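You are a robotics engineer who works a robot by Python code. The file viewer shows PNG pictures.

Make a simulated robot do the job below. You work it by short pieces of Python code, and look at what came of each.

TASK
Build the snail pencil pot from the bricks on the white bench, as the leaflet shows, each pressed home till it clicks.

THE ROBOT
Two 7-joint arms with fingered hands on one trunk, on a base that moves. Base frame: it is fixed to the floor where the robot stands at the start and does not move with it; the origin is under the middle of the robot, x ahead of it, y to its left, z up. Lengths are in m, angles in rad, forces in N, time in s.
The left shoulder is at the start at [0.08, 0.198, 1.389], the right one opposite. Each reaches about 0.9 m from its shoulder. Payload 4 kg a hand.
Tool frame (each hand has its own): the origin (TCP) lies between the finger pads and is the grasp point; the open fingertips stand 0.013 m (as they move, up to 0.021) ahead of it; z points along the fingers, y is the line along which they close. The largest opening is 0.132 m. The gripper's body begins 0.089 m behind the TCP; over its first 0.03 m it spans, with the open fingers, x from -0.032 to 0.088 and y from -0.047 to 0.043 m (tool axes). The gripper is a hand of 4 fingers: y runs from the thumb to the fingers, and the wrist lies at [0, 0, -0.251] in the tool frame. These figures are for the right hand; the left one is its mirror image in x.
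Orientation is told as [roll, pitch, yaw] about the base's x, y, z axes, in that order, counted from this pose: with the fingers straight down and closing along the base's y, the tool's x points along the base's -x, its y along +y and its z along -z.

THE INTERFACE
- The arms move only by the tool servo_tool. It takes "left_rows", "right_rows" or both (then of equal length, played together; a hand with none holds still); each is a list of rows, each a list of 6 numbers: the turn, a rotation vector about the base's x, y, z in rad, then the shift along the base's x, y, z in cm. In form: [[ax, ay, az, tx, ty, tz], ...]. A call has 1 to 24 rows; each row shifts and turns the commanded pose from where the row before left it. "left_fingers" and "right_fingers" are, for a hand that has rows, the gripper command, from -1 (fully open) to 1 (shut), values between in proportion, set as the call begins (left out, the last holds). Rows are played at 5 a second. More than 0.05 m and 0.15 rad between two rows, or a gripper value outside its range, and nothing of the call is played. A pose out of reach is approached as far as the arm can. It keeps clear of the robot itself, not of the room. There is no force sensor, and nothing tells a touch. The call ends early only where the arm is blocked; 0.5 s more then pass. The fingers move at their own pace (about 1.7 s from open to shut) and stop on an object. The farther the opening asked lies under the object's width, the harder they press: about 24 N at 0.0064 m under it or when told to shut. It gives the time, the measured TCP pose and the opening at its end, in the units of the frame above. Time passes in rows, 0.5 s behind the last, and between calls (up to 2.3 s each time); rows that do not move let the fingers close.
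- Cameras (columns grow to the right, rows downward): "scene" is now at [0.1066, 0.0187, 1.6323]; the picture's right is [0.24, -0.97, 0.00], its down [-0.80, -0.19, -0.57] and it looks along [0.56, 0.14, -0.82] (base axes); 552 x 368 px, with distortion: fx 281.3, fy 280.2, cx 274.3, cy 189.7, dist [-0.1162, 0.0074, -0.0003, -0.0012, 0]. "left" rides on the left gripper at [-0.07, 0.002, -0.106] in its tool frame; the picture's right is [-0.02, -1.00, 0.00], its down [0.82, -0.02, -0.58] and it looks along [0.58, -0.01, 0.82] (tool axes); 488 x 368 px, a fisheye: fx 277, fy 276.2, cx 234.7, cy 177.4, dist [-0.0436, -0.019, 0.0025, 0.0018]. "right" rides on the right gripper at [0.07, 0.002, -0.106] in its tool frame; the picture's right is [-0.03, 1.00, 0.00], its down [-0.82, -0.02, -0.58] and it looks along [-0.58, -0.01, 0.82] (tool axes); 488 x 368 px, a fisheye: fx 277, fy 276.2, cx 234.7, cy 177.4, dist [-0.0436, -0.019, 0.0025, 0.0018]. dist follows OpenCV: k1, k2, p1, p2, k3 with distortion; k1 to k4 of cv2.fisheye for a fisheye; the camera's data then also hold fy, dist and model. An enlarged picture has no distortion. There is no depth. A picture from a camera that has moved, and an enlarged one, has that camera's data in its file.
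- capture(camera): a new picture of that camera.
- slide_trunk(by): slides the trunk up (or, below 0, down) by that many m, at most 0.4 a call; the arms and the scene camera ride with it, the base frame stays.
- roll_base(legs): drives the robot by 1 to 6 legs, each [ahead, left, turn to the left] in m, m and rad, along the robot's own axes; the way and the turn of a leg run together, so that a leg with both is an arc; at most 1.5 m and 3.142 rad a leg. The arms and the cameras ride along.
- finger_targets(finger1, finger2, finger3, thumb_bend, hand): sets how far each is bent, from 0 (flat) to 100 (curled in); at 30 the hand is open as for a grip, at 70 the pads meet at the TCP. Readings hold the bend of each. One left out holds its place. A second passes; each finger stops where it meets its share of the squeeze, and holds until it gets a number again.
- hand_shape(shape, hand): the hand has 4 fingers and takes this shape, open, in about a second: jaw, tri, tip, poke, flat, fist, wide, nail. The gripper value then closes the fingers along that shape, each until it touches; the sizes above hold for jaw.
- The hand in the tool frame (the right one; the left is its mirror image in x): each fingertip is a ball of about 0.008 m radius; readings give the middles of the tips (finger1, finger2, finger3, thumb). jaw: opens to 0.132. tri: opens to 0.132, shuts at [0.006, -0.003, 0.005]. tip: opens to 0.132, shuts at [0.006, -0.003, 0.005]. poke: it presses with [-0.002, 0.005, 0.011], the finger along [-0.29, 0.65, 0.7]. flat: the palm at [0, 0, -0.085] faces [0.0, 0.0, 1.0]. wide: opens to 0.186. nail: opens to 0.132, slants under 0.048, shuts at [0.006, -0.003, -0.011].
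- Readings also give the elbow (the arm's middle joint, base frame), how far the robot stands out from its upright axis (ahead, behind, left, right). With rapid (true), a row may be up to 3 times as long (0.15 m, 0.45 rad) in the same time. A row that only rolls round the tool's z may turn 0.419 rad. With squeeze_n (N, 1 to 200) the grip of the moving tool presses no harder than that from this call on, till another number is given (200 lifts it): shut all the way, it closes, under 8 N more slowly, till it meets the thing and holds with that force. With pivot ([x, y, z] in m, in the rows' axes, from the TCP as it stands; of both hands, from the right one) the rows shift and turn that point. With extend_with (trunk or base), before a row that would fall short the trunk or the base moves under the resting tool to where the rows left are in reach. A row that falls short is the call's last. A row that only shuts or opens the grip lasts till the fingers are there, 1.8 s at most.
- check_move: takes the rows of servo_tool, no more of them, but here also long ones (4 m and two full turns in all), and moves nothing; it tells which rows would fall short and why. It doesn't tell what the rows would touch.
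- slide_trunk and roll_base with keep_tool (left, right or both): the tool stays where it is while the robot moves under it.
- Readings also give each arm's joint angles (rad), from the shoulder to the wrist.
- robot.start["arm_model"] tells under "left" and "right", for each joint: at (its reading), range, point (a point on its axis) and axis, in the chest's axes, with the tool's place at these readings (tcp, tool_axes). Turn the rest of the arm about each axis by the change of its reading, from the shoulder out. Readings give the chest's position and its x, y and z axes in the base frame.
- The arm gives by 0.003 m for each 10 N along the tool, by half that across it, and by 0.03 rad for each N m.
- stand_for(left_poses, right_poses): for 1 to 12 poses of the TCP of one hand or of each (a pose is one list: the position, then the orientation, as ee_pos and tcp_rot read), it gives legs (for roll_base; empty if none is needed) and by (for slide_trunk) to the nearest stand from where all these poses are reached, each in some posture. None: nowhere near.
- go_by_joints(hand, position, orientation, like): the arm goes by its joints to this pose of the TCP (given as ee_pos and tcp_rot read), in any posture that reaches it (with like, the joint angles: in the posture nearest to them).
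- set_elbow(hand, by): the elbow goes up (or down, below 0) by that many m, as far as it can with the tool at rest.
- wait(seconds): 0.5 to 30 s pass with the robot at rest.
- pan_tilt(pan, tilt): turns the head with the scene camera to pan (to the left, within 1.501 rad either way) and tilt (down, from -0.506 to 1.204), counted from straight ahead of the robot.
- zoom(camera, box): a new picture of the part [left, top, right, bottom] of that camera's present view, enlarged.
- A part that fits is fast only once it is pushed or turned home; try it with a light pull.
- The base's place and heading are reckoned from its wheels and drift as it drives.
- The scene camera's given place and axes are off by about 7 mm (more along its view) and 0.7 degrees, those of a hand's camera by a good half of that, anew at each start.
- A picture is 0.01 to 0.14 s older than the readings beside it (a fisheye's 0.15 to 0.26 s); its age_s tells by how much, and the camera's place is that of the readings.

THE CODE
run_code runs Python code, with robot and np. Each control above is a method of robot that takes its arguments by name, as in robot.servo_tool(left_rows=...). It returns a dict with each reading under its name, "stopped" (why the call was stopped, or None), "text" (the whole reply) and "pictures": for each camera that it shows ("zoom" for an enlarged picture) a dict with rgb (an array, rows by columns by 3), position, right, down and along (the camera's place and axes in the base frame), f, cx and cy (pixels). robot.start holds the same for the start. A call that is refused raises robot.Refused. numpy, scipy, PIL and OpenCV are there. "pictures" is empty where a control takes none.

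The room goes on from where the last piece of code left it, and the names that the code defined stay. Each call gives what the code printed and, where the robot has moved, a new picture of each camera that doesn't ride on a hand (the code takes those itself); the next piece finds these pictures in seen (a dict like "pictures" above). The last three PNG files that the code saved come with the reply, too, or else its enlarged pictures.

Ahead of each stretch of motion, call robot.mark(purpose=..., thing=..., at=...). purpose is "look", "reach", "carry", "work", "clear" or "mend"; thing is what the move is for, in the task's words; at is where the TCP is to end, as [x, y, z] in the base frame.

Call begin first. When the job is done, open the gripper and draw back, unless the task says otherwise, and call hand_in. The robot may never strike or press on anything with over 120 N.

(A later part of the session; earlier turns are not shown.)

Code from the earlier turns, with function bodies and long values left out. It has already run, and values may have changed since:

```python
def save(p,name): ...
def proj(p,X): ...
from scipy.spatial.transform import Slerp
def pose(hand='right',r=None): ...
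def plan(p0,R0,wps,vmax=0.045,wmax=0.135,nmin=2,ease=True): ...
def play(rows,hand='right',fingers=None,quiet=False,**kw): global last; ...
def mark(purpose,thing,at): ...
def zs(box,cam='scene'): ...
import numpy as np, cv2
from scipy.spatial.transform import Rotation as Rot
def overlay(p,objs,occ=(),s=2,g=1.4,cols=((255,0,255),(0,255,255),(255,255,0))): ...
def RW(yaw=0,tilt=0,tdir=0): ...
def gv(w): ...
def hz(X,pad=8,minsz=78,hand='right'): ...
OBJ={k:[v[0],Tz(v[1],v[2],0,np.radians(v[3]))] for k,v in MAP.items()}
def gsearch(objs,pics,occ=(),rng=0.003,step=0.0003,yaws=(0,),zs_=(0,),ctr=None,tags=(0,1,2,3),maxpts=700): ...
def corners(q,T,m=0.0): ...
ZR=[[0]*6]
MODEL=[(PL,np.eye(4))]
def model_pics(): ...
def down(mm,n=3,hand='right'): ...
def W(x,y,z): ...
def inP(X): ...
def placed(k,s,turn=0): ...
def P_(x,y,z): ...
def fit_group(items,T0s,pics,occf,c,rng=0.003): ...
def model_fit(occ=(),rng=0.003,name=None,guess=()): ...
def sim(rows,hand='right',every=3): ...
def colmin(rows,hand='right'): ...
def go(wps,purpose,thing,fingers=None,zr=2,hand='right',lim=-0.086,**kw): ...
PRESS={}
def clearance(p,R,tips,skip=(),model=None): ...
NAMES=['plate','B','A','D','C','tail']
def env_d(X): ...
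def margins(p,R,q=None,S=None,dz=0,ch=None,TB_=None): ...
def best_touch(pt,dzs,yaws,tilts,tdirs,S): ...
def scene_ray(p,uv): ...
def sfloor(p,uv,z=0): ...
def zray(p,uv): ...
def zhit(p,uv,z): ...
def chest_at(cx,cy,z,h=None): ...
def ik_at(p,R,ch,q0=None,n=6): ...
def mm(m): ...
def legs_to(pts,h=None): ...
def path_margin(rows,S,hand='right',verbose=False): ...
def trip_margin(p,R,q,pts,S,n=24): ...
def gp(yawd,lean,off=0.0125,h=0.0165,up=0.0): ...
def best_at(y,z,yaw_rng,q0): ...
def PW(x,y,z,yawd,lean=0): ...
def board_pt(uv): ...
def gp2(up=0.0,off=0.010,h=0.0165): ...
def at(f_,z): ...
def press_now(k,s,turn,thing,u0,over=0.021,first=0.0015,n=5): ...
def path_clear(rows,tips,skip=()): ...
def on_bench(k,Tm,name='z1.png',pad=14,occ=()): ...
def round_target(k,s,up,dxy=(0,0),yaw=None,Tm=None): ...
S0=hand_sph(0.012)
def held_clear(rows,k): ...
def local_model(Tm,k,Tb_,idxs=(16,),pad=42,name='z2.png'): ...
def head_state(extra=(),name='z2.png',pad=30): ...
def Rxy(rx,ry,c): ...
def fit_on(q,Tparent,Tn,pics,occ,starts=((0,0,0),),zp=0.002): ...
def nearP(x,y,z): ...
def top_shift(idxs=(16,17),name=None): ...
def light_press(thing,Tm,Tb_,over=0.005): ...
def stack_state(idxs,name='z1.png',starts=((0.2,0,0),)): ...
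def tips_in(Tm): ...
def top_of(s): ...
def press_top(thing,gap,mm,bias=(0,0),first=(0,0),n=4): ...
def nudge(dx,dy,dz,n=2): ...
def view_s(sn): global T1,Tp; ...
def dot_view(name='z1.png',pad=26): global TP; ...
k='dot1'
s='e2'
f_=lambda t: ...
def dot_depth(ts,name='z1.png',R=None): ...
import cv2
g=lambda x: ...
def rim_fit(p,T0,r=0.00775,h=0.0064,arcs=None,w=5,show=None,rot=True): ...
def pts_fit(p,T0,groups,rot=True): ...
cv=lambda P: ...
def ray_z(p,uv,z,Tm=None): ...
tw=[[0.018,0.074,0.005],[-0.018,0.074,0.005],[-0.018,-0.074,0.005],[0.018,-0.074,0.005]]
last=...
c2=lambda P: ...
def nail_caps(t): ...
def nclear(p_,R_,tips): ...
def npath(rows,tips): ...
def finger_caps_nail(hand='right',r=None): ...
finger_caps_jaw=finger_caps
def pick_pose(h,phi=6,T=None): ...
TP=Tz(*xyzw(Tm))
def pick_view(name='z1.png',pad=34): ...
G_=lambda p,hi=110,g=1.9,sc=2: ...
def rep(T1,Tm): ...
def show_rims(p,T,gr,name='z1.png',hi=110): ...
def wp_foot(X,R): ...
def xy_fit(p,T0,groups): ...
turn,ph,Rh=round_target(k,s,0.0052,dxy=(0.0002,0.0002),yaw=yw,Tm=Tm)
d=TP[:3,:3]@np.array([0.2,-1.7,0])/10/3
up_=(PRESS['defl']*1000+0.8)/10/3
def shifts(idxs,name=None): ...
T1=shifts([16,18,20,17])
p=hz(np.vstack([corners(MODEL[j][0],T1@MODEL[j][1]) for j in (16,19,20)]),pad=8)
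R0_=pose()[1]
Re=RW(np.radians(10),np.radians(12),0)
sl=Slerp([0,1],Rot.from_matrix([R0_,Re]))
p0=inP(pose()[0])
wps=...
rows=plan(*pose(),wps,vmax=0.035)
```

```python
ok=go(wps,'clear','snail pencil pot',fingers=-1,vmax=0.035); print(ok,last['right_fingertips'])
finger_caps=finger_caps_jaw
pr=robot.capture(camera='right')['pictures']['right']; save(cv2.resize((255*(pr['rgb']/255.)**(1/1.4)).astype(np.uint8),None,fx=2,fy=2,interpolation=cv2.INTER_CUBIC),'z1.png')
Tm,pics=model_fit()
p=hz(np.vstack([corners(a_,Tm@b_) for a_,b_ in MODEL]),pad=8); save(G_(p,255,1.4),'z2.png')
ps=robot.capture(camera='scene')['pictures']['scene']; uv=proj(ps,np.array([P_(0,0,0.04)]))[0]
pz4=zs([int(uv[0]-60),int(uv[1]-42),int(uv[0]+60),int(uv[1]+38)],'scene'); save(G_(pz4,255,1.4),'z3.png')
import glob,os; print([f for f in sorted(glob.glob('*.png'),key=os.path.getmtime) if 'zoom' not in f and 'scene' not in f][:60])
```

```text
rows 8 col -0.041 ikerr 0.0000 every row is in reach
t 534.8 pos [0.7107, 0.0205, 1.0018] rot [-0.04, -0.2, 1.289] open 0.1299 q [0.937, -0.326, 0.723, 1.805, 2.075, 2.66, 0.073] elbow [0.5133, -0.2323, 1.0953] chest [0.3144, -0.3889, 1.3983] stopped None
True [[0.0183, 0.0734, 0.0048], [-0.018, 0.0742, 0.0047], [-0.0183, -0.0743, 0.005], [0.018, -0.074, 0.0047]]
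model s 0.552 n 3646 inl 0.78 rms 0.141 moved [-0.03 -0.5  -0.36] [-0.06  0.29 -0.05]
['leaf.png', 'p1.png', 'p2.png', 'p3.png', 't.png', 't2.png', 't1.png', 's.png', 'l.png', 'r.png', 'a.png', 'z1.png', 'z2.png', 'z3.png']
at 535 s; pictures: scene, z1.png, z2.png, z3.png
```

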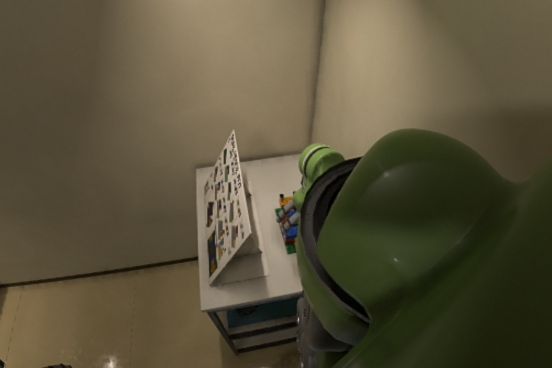

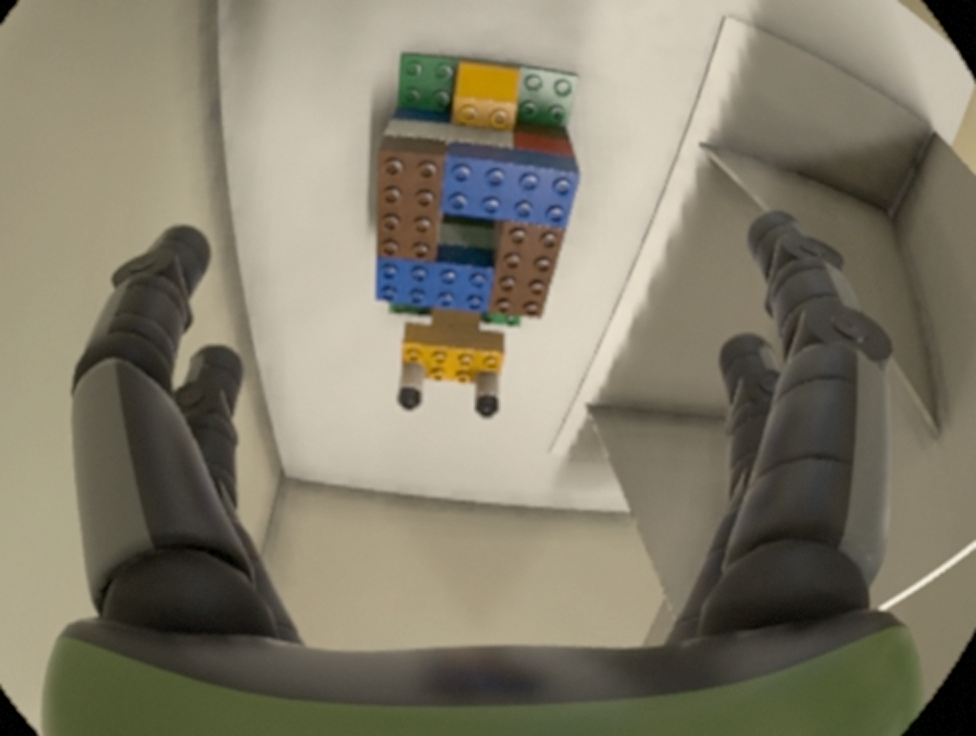

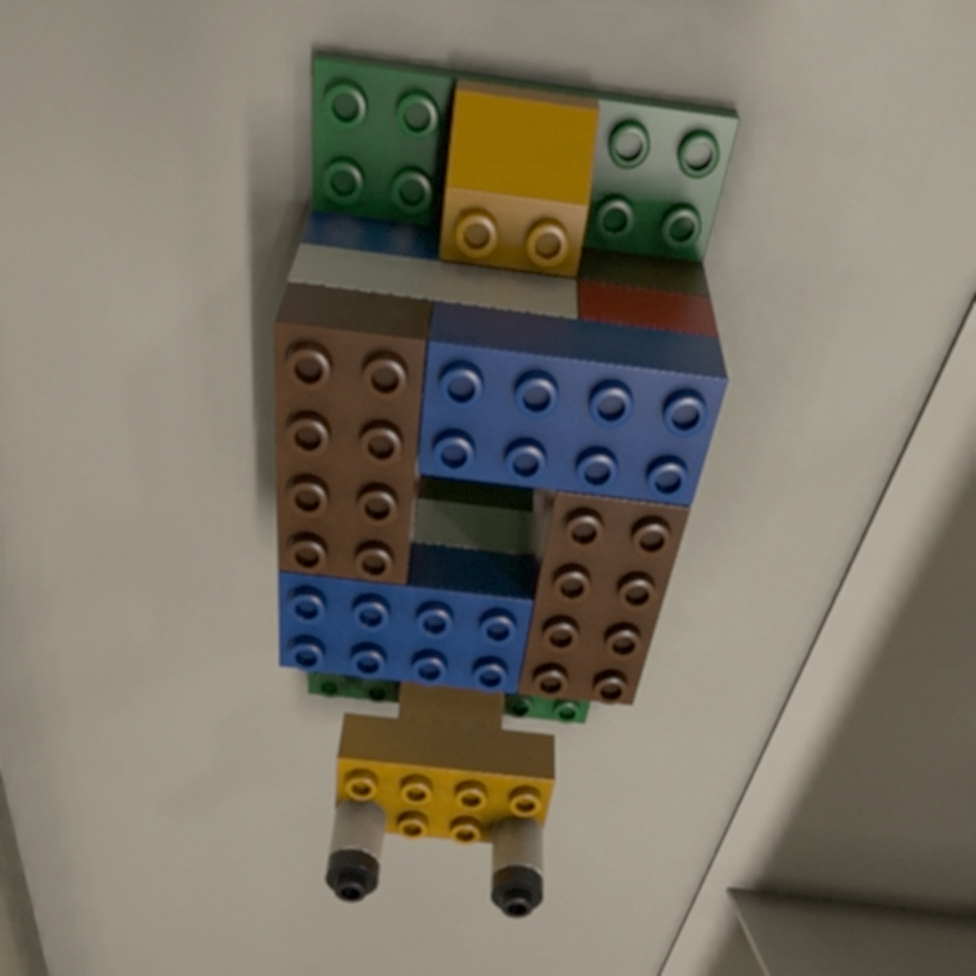

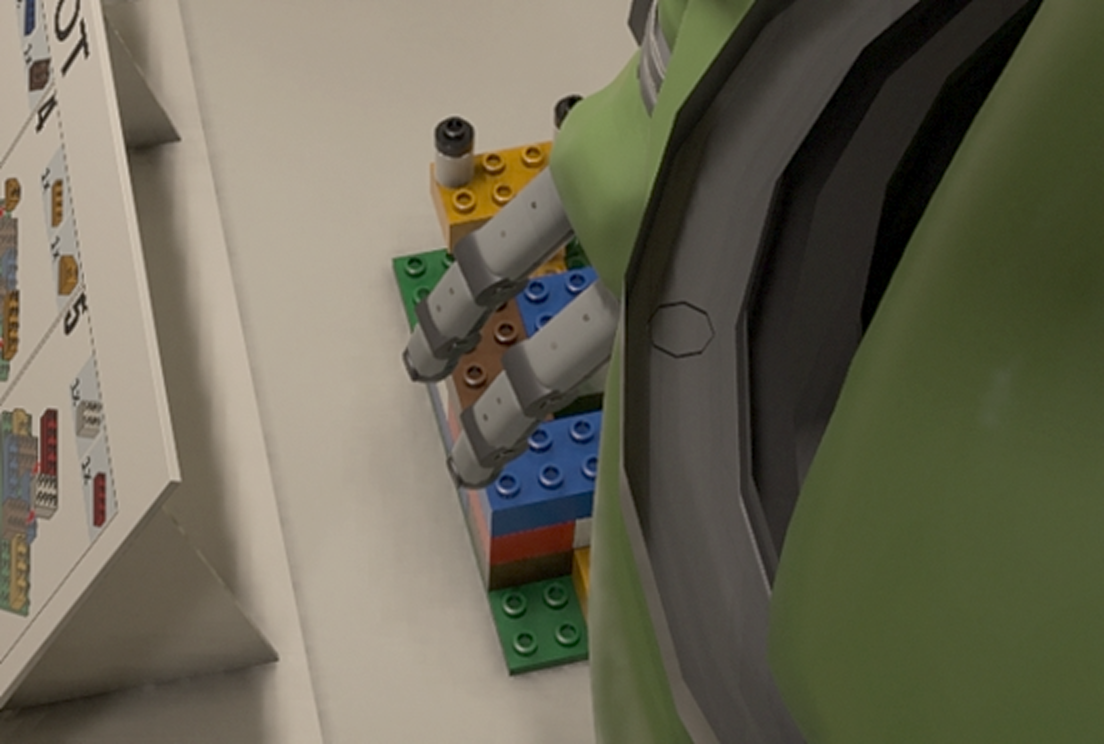

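View /workdir/runs/start0/leaf.png

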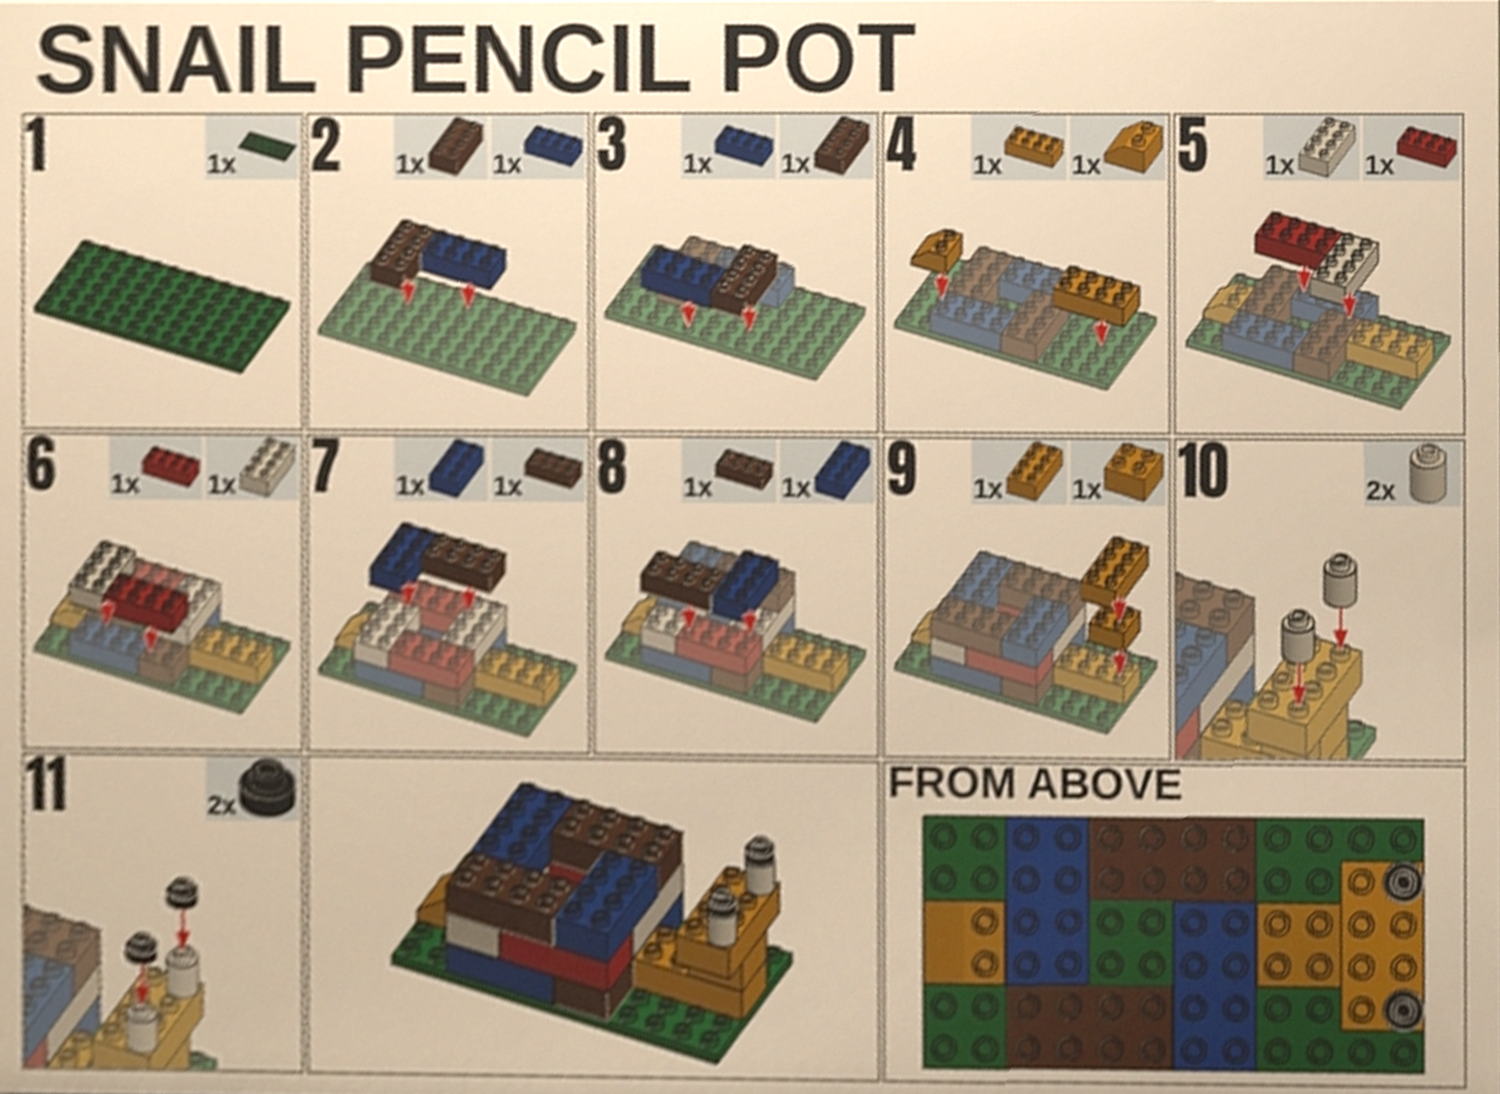

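```python
T1=shifts([5,11,12,13,14,15,16,17,18,19,20]); print(list(OBJ.keys()), inP(TP[:3,3]), last['left_fingertips'])
p=hz(np.vstack([corners(MODEL[j][0],T1@MODEL[j][1]) for j in (16,19,20)]),pad=8); save(G_(p,255,1.5),'z1.png')
```

```text
rest 0.538 0.83 0.139
tail s 0.641 shift [-0.02  0.05 -0.  ]
A2 s 0.603 shift [0.07 0.09 0.  ]
B2 s 0.540 shift [ 0.11 -0.    0.  ]
D2 s 0.590 shift [ 0.13 -0.05  0.  ]
C2 s 0.481 shift [0.05 0.02 0.  ]
throat s 0.391 shift [ 0.29 -0.03  0.  ]
head s 0.623 shift [0.1  0.15 0.  ]
s1 s 0.550 shift [0.54 0.14 0.  ]
s2 s 0.579 shift [0.54 0.14 0.  ]
e1 s 0.641 shift [0.39 0.23 0.  ]
e2 s 0.648 shift [0.55 0.25 0.  ]
[] [ 0.0941 -0.0164 -0.0002] [[-0.0182, 0.0738, 0.005], [0.0173, 0.0751, 0.0046], [0.0181, -0.0734, 0.005], [-0.0177, -0.074, 0.005]]
at 535 s; pictures: z1.png
```

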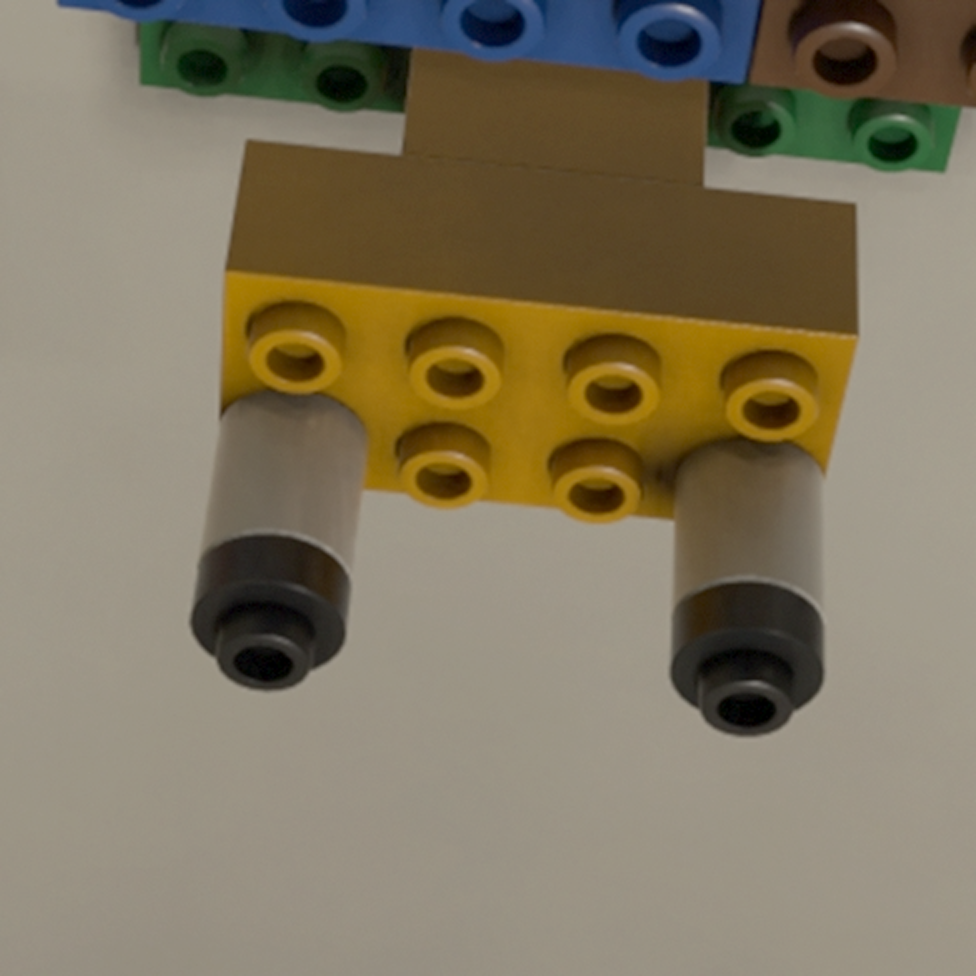

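Request:
hand_in()

```text
Handed in.
```

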